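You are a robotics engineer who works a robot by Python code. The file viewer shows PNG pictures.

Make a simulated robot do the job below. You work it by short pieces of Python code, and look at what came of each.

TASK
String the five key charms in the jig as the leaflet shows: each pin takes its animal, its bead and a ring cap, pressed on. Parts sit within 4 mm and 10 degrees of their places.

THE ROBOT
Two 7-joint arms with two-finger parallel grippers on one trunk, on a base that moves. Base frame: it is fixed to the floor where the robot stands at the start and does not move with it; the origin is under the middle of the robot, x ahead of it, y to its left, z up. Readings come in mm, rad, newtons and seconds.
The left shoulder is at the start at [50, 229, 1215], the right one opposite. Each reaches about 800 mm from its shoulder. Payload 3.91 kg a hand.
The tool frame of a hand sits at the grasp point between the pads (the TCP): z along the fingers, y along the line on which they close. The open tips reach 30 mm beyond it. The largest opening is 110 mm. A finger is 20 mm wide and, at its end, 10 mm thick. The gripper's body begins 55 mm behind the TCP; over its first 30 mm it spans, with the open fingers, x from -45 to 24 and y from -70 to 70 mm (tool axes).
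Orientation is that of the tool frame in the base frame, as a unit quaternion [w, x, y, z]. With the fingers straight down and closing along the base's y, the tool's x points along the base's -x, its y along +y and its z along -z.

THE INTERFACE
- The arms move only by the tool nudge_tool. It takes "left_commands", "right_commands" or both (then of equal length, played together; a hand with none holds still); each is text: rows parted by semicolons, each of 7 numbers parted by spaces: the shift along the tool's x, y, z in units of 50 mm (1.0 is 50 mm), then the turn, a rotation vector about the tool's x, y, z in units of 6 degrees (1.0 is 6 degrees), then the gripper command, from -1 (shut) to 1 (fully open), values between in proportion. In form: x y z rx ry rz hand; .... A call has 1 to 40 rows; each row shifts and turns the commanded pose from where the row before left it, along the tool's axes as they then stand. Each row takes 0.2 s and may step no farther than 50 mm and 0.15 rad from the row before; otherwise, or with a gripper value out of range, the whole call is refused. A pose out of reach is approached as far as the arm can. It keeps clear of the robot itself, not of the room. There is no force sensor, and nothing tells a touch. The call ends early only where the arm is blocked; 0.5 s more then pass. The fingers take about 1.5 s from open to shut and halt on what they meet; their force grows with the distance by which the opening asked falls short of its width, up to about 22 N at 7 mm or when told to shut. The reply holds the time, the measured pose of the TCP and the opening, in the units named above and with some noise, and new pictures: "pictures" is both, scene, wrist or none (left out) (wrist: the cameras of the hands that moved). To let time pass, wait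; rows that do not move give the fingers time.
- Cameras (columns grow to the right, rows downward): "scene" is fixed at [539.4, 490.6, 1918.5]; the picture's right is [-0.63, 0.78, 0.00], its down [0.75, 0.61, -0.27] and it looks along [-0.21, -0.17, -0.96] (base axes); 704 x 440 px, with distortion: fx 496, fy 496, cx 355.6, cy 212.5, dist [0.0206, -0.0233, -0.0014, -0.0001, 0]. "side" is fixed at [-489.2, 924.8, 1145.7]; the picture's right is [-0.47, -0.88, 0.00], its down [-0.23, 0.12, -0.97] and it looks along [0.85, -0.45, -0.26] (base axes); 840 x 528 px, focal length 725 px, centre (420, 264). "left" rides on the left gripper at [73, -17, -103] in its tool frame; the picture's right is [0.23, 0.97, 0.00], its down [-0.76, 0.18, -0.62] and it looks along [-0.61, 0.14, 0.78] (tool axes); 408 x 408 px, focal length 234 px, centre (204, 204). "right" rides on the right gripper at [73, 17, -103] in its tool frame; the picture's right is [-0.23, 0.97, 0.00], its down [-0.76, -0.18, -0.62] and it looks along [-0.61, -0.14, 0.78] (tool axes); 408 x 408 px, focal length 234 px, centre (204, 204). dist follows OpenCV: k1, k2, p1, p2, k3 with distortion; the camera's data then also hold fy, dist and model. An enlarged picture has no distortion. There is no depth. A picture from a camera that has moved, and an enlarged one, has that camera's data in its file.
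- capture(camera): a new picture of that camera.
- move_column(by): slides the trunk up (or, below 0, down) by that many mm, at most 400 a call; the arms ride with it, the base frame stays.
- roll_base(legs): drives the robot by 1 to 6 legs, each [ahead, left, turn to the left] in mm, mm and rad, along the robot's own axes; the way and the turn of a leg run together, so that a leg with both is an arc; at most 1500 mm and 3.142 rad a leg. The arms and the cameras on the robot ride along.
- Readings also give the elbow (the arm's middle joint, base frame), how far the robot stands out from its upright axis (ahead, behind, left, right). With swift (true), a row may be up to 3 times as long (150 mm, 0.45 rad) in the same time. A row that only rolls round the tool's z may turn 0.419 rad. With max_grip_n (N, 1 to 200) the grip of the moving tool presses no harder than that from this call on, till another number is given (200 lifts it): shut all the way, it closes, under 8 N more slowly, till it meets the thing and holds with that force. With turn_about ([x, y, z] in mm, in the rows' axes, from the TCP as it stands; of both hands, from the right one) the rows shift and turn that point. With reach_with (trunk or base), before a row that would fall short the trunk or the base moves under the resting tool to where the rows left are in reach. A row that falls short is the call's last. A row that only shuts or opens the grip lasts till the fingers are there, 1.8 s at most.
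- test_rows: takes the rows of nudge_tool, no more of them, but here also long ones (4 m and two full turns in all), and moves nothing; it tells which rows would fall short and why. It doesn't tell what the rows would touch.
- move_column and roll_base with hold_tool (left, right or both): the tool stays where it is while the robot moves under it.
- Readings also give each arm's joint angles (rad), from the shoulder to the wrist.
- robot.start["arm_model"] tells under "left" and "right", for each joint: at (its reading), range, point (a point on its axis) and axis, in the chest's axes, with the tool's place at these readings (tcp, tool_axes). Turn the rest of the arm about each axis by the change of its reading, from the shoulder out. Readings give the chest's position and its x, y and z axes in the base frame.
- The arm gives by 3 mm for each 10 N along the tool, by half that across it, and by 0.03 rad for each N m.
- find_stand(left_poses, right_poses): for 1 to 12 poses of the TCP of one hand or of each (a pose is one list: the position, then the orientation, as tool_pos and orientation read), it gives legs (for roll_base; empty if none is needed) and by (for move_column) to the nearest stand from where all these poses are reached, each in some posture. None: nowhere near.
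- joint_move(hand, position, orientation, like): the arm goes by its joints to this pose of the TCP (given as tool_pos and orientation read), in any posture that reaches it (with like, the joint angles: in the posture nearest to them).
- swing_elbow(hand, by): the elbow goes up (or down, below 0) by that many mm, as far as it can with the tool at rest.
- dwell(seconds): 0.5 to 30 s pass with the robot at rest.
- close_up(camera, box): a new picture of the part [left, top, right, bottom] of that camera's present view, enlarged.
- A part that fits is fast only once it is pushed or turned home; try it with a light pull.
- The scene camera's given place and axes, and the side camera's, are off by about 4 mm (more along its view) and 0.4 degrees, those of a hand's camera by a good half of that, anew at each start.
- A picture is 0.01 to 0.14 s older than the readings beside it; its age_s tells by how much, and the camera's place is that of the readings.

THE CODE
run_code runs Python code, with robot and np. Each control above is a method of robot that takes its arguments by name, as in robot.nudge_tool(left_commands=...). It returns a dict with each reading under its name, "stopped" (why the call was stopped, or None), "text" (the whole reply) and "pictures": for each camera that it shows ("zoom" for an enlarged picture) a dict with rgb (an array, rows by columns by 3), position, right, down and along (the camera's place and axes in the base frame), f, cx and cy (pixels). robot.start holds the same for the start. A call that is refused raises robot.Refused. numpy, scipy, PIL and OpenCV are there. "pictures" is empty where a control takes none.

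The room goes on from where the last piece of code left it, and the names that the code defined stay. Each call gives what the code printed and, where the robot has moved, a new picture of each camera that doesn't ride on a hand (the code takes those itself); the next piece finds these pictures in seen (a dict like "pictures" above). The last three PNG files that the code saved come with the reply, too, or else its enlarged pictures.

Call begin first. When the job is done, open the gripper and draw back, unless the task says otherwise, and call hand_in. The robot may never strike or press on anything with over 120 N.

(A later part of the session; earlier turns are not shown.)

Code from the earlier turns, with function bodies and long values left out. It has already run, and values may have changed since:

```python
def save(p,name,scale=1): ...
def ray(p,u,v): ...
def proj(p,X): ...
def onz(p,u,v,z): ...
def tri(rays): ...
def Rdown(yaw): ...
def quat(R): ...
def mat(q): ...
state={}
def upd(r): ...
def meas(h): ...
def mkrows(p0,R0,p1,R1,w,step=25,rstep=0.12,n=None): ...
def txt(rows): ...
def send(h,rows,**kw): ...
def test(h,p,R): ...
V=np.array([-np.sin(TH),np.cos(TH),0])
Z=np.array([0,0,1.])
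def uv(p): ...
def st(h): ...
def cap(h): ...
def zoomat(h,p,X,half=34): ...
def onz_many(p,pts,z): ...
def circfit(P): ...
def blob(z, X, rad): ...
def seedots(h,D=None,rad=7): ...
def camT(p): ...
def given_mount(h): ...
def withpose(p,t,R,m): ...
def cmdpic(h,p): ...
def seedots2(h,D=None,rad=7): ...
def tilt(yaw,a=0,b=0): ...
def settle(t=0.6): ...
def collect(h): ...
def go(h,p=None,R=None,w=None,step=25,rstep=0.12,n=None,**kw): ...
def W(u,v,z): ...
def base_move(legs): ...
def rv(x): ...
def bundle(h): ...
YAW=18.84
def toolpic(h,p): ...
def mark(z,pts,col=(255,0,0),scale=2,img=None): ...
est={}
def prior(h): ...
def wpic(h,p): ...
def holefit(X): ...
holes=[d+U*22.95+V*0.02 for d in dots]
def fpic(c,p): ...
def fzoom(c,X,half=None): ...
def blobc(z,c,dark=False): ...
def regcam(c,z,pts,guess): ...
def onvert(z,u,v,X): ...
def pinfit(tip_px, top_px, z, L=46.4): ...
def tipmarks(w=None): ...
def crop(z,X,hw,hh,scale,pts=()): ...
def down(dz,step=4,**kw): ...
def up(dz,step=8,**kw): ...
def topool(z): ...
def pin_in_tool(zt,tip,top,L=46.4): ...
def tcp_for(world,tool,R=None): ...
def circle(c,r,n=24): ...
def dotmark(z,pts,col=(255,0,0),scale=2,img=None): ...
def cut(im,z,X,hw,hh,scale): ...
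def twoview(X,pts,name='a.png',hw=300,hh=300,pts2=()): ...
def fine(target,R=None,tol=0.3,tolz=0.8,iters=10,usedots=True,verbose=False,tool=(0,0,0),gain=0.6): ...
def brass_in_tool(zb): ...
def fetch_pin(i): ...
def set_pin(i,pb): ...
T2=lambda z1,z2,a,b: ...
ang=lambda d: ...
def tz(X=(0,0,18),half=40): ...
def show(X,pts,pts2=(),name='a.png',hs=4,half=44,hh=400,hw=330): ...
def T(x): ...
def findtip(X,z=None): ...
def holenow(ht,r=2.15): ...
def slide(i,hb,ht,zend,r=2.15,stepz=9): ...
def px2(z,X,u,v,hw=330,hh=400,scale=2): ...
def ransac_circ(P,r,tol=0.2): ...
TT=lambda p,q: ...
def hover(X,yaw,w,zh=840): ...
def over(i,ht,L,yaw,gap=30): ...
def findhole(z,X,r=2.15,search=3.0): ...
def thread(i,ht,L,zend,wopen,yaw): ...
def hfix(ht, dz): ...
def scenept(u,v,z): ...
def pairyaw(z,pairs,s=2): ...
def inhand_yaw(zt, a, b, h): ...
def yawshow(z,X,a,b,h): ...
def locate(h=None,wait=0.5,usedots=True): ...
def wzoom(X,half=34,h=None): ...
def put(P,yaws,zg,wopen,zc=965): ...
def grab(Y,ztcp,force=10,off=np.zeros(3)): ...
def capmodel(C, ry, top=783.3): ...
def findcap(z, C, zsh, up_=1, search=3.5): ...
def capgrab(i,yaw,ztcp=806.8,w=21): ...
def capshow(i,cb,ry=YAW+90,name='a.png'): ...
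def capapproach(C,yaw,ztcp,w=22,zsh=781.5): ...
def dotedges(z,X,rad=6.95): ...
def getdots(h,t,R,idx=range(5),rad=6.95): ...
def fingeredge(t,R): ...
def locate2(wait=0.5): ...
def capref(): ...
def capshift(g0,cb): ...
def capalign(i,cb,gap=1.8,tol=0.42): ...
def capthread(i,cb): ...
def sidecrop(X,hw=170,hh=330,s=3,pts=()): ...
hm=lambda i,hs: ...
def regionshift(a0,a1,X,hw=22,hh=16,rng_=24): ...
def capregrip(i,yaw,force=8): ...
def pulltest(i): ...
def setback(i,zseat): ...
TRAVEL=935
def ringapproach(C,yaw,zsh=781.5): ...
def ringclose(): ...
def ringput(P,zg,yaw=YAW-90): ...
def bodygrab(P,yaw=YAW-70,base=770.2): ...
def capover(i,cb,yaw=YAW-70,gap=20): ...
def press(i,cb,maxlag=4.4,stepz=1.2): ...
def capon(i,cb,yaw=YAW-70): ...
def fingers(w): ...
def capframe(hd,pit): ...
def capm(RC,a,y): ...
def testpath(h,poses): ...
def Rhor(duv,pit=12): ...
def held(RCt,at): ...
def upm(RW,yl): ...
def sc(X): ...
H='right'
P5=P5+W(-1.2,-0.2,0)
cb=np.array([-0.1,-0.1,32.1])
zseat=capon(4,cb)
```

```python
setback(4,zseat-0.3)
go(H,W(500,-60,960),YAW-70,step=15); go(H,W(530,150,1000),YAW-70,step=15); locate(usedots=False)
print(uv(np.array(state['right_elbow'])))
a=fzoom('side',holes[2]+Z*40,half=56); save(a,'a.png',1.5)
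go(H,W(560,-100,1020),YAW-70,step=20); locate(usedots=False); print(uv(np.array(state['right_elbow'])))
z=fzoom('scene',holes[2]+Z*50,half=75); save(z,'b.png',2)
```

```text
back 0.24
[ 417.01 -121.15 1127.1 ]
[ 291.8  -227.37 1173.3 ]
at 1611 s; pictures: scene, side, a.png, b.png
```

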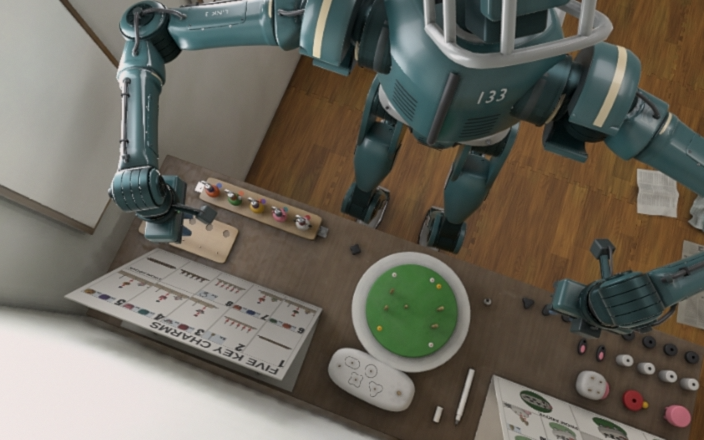

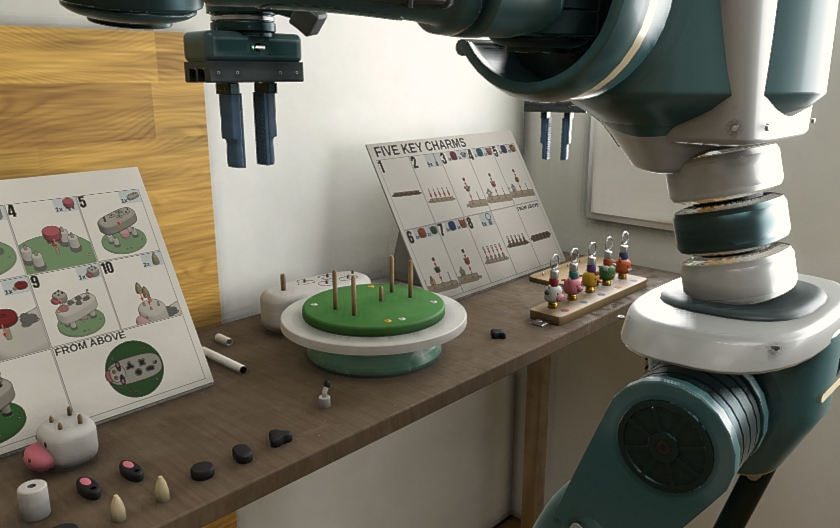

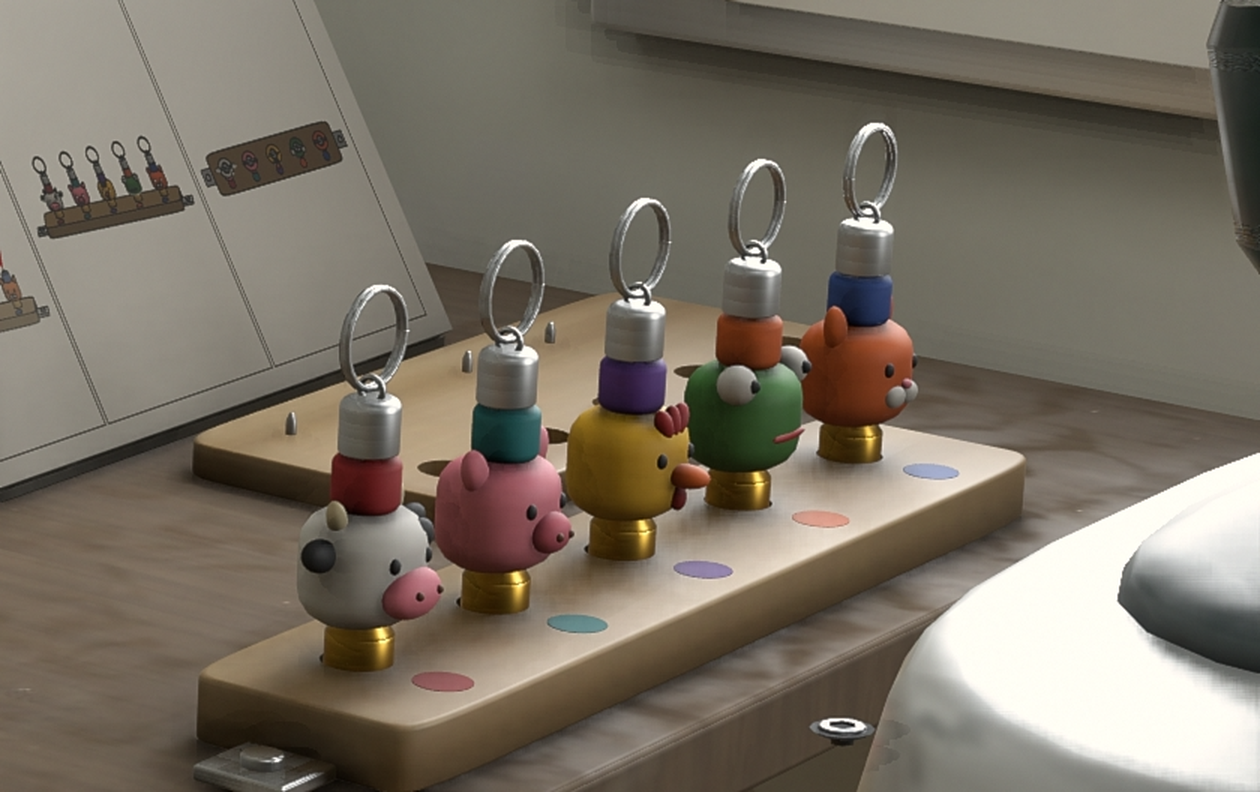

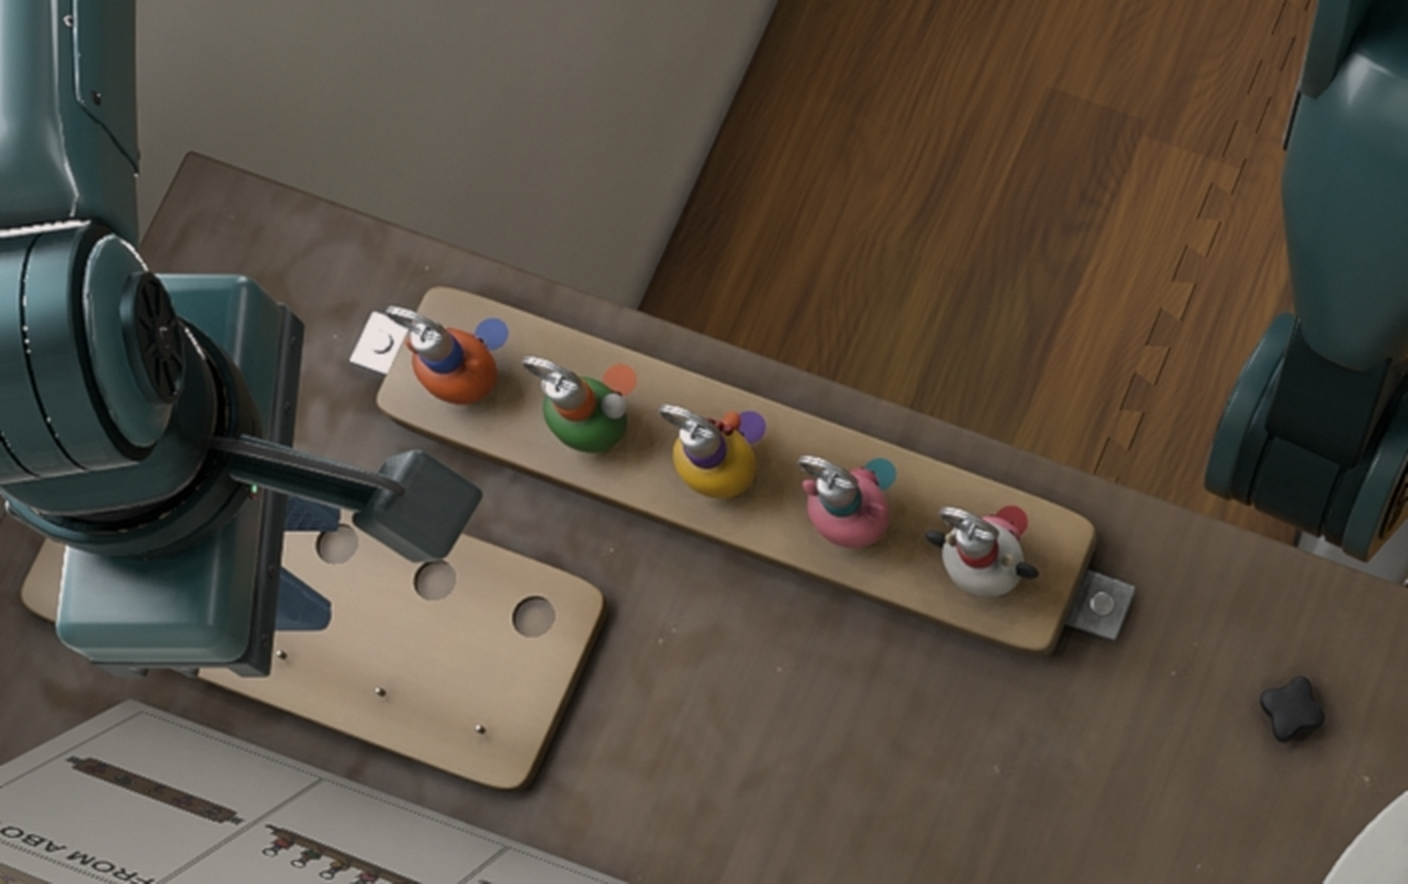

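```python
go(H,W(430,13,960),YAW-30,step=15,w=30); go(H,W(415,holes[0]@V-10,935),YAW,step=12)
fin=[]
for i in range(5):
    go(H,W(415,holes[i]@V-17,935),YAW,step=12); locate(); print(i,est[H][2:],uv(np.array(state['right_elbow'])))
    fin.append(wzoom(holes[i]*[1,1,0]+Z*822,44))
ims=[]
for i,z in enumerate(fin):
    B=holes[i]*[1,1,0]+Z*825.8; r1,r2=capmodel(B,YAW+90,839.5)
    ims.append(dotmark(z,r1+r2[20:],(0,255,0),scale=2))
save(np.hstack(ims[:2]),'a.png'); save(np.hstack(ims[2:4]),'b.png'); save(ims[4],'c.png')
go(H,W(480,-40,990),YAW-30,step=15); locate(usedots=False)
```

```text
0 (5, 2.5) [ 294.27 -220.39 1140.  ]
1 (5, 4.9) [ 239.67 -243.64 1174.5 ]
2 (5, 1.6) [ 193.69 -248.69 1207.3 ]
3 (4, 0.3) [ 166.51 -250.63 1227.2 ]
4 (3, 2.2) [ 145.66 -247.34 1237.9 ]
at 1629 s; pictures: scene, side, a.png, b.png, c.png
```

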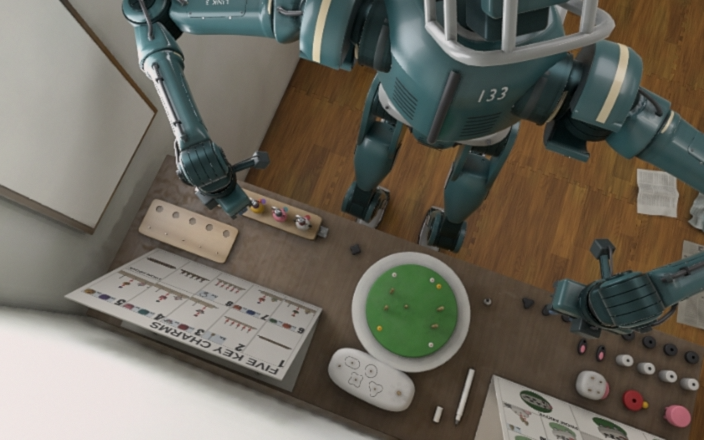

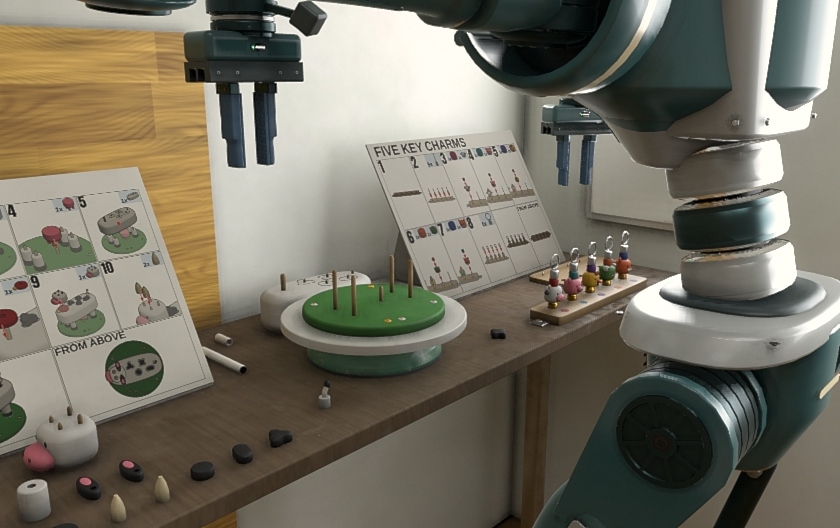

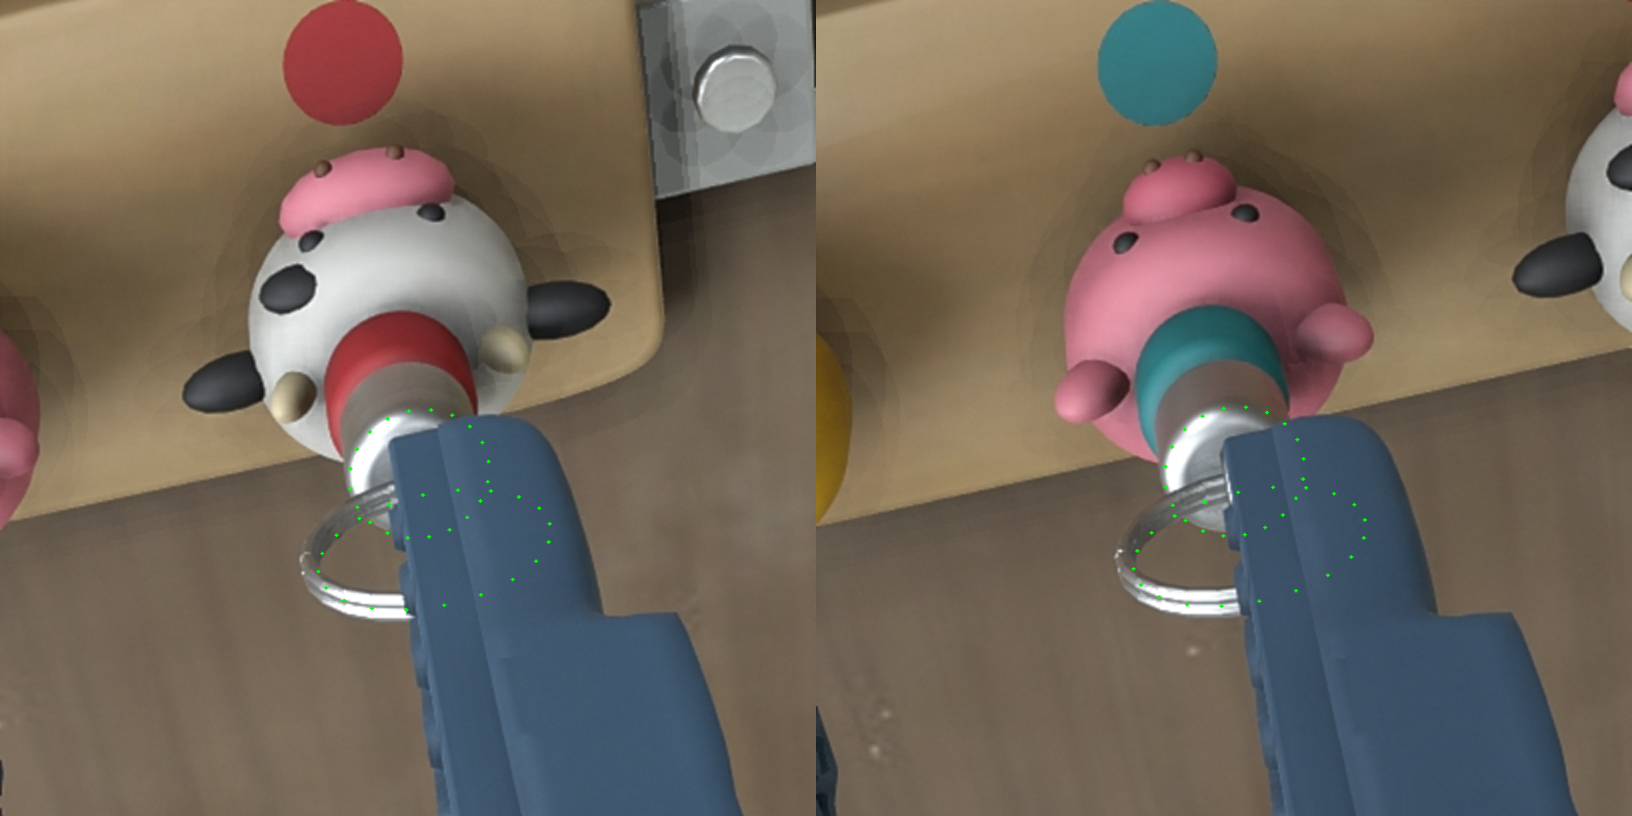

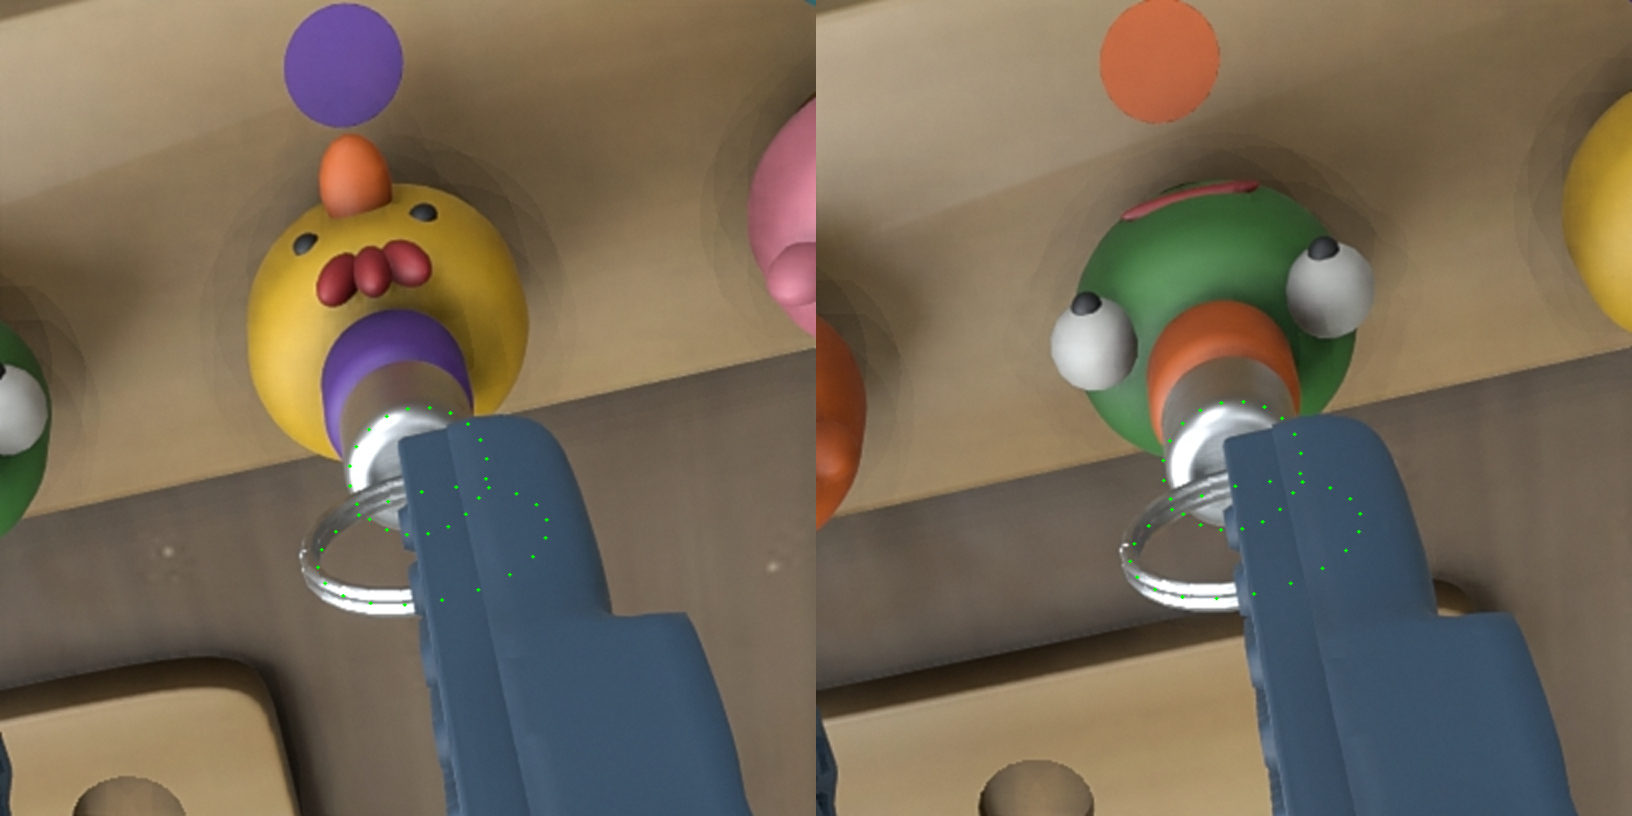

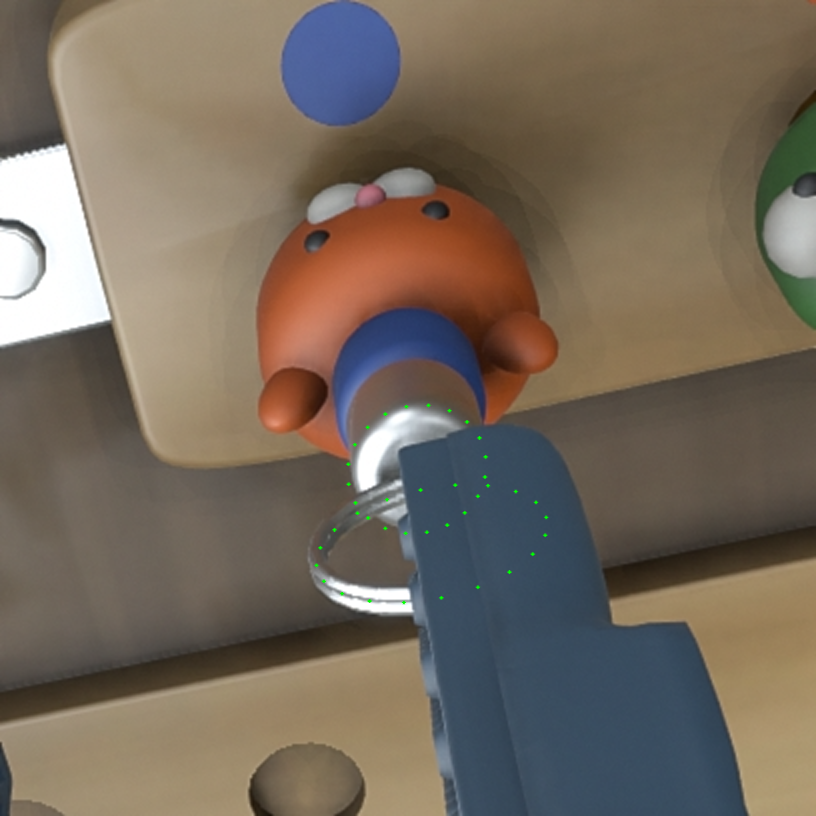

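```python
eyes=[((311,241),(431,213)),((1126-816,243),(1245-816,213)),((305,244),(423,213)),((1086-816,304),(1323-816,248)),((317,241),(436,211))]
for i,(z,(e1,e2)) in enumerate(zip(fin,eyes)):
    print(i,round(ang(onz(z,e2[0]/2,e2[1]/2,805)-onz(z,e1[0]/2,e1[1]/2,805))-90-YAW,1))
go(H,W(500,40,1040),YAW-40,step=20,w=90); go('left',w=90); settle(3)
print(state['right_gripper_width'],state['left_gripper_width'],uv(np.array(state['right_tool_pos'])))
a=fzoom('side',holes[2]+Z*40,half=56)
pts=[]
for i in range(5):
    B=holes[i]*[1,1,0]+Z*825.8; r1,r2=capmodel(B,YAW+90,839.5); pts+=r1+r2[:20]
save(dotmark(a,pts,(0,255,0),scale=2),'a.png')
r=robot.close_up(camera='side',box=[455,195,565,265]); save(r['pictures']['zoom'],'b.png',1.5)
```

```text
0 0.2
1 1.0
2 1.8
3 0.6
4 1.2
89.9 89.4 [ 498.99   39.92 1041.2 ]
at 1636 s; pictures: scene, side, a.png, b.png
```

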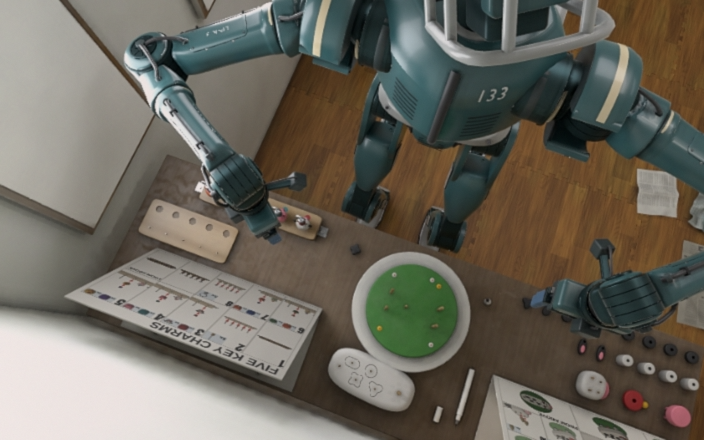

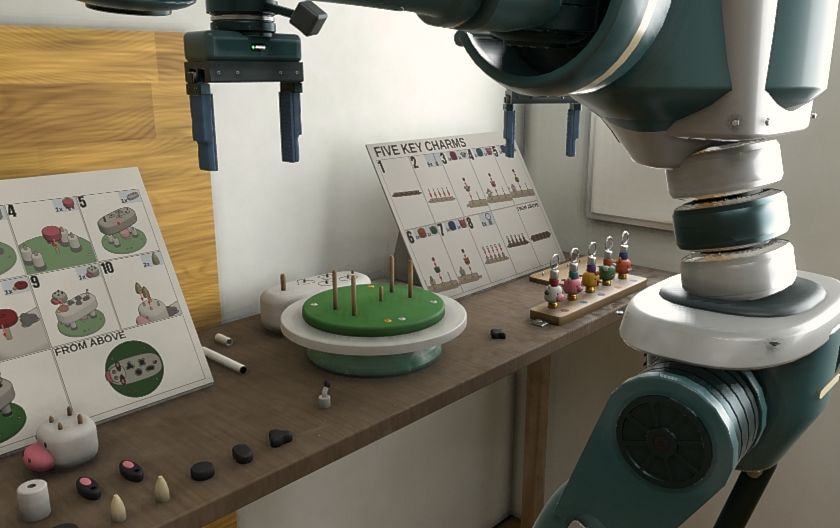

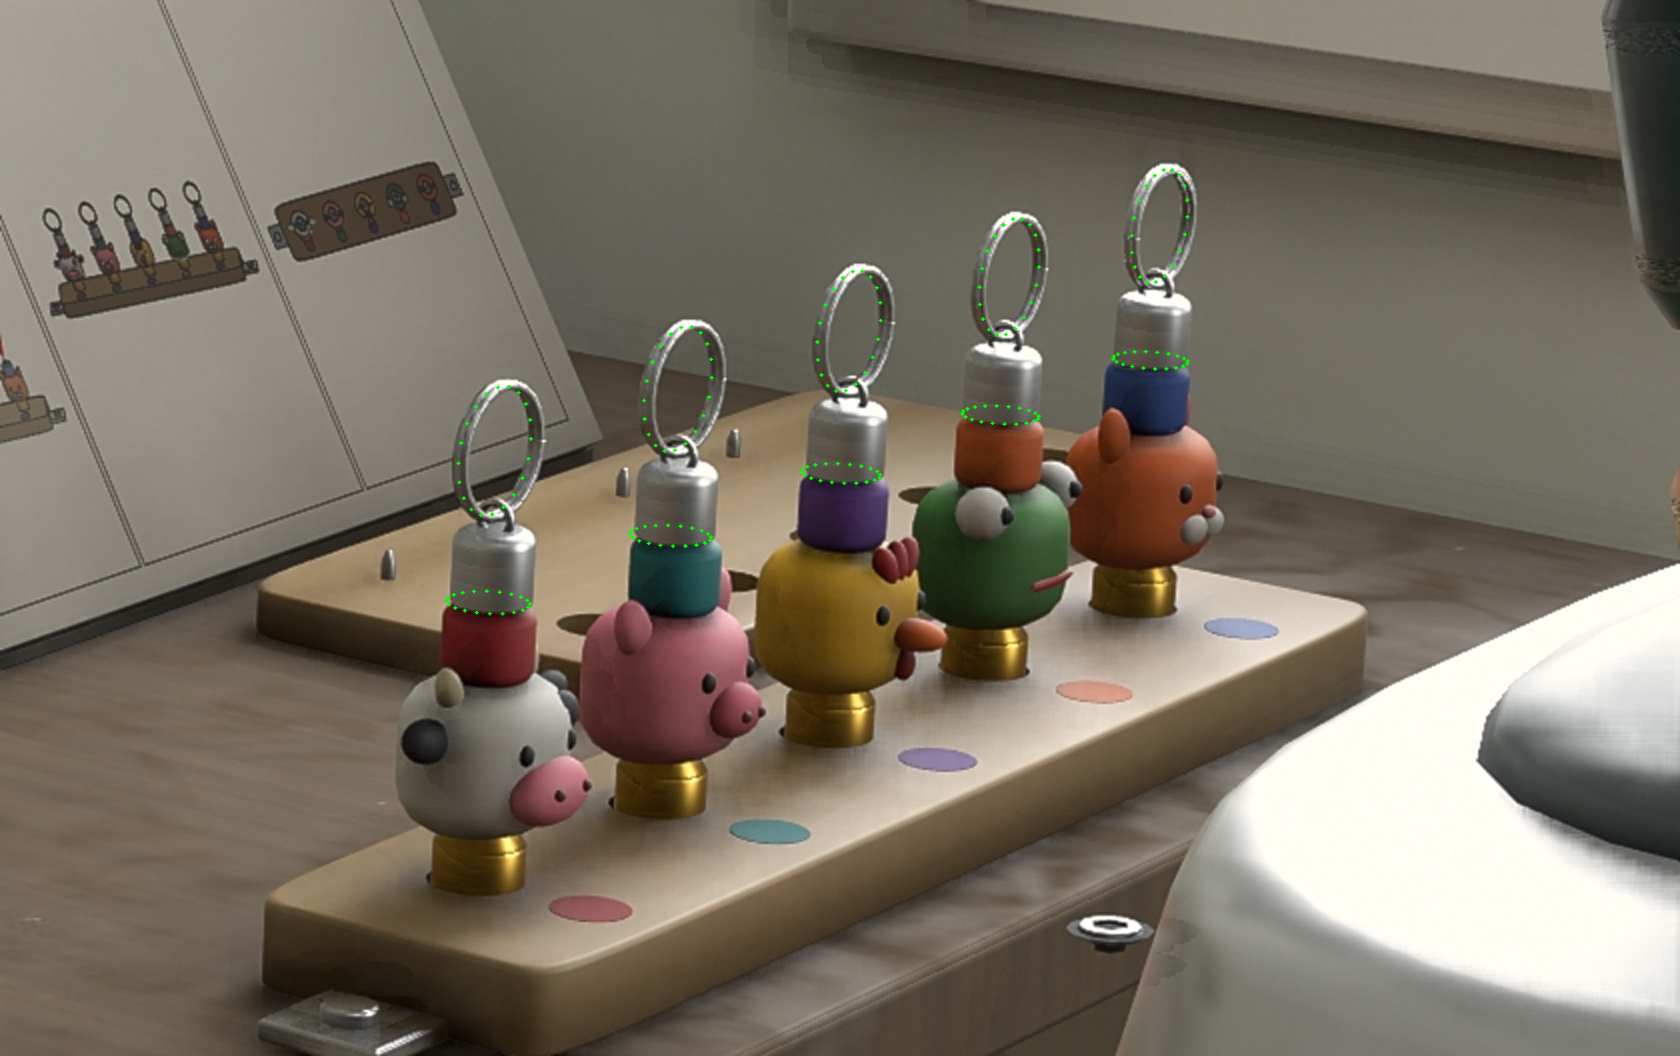

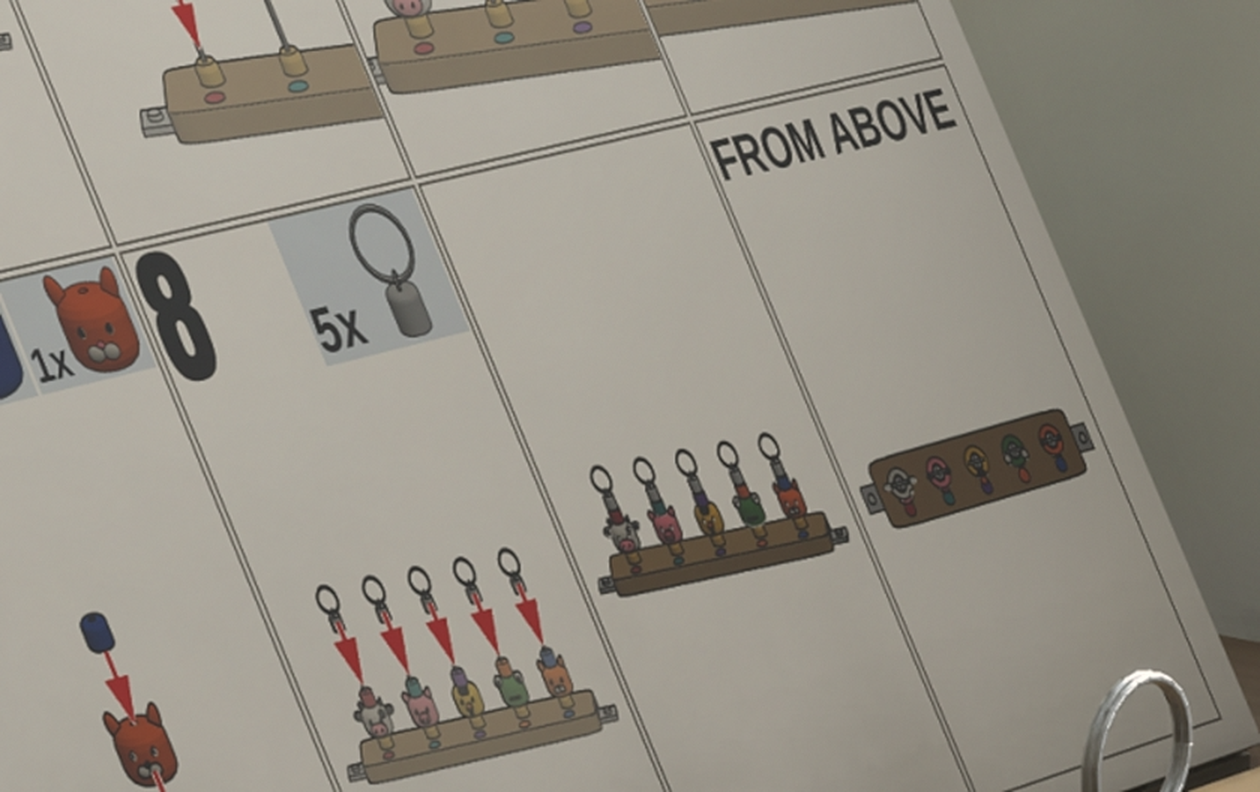

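Request:
hand_in()

```text
Handed in.
```

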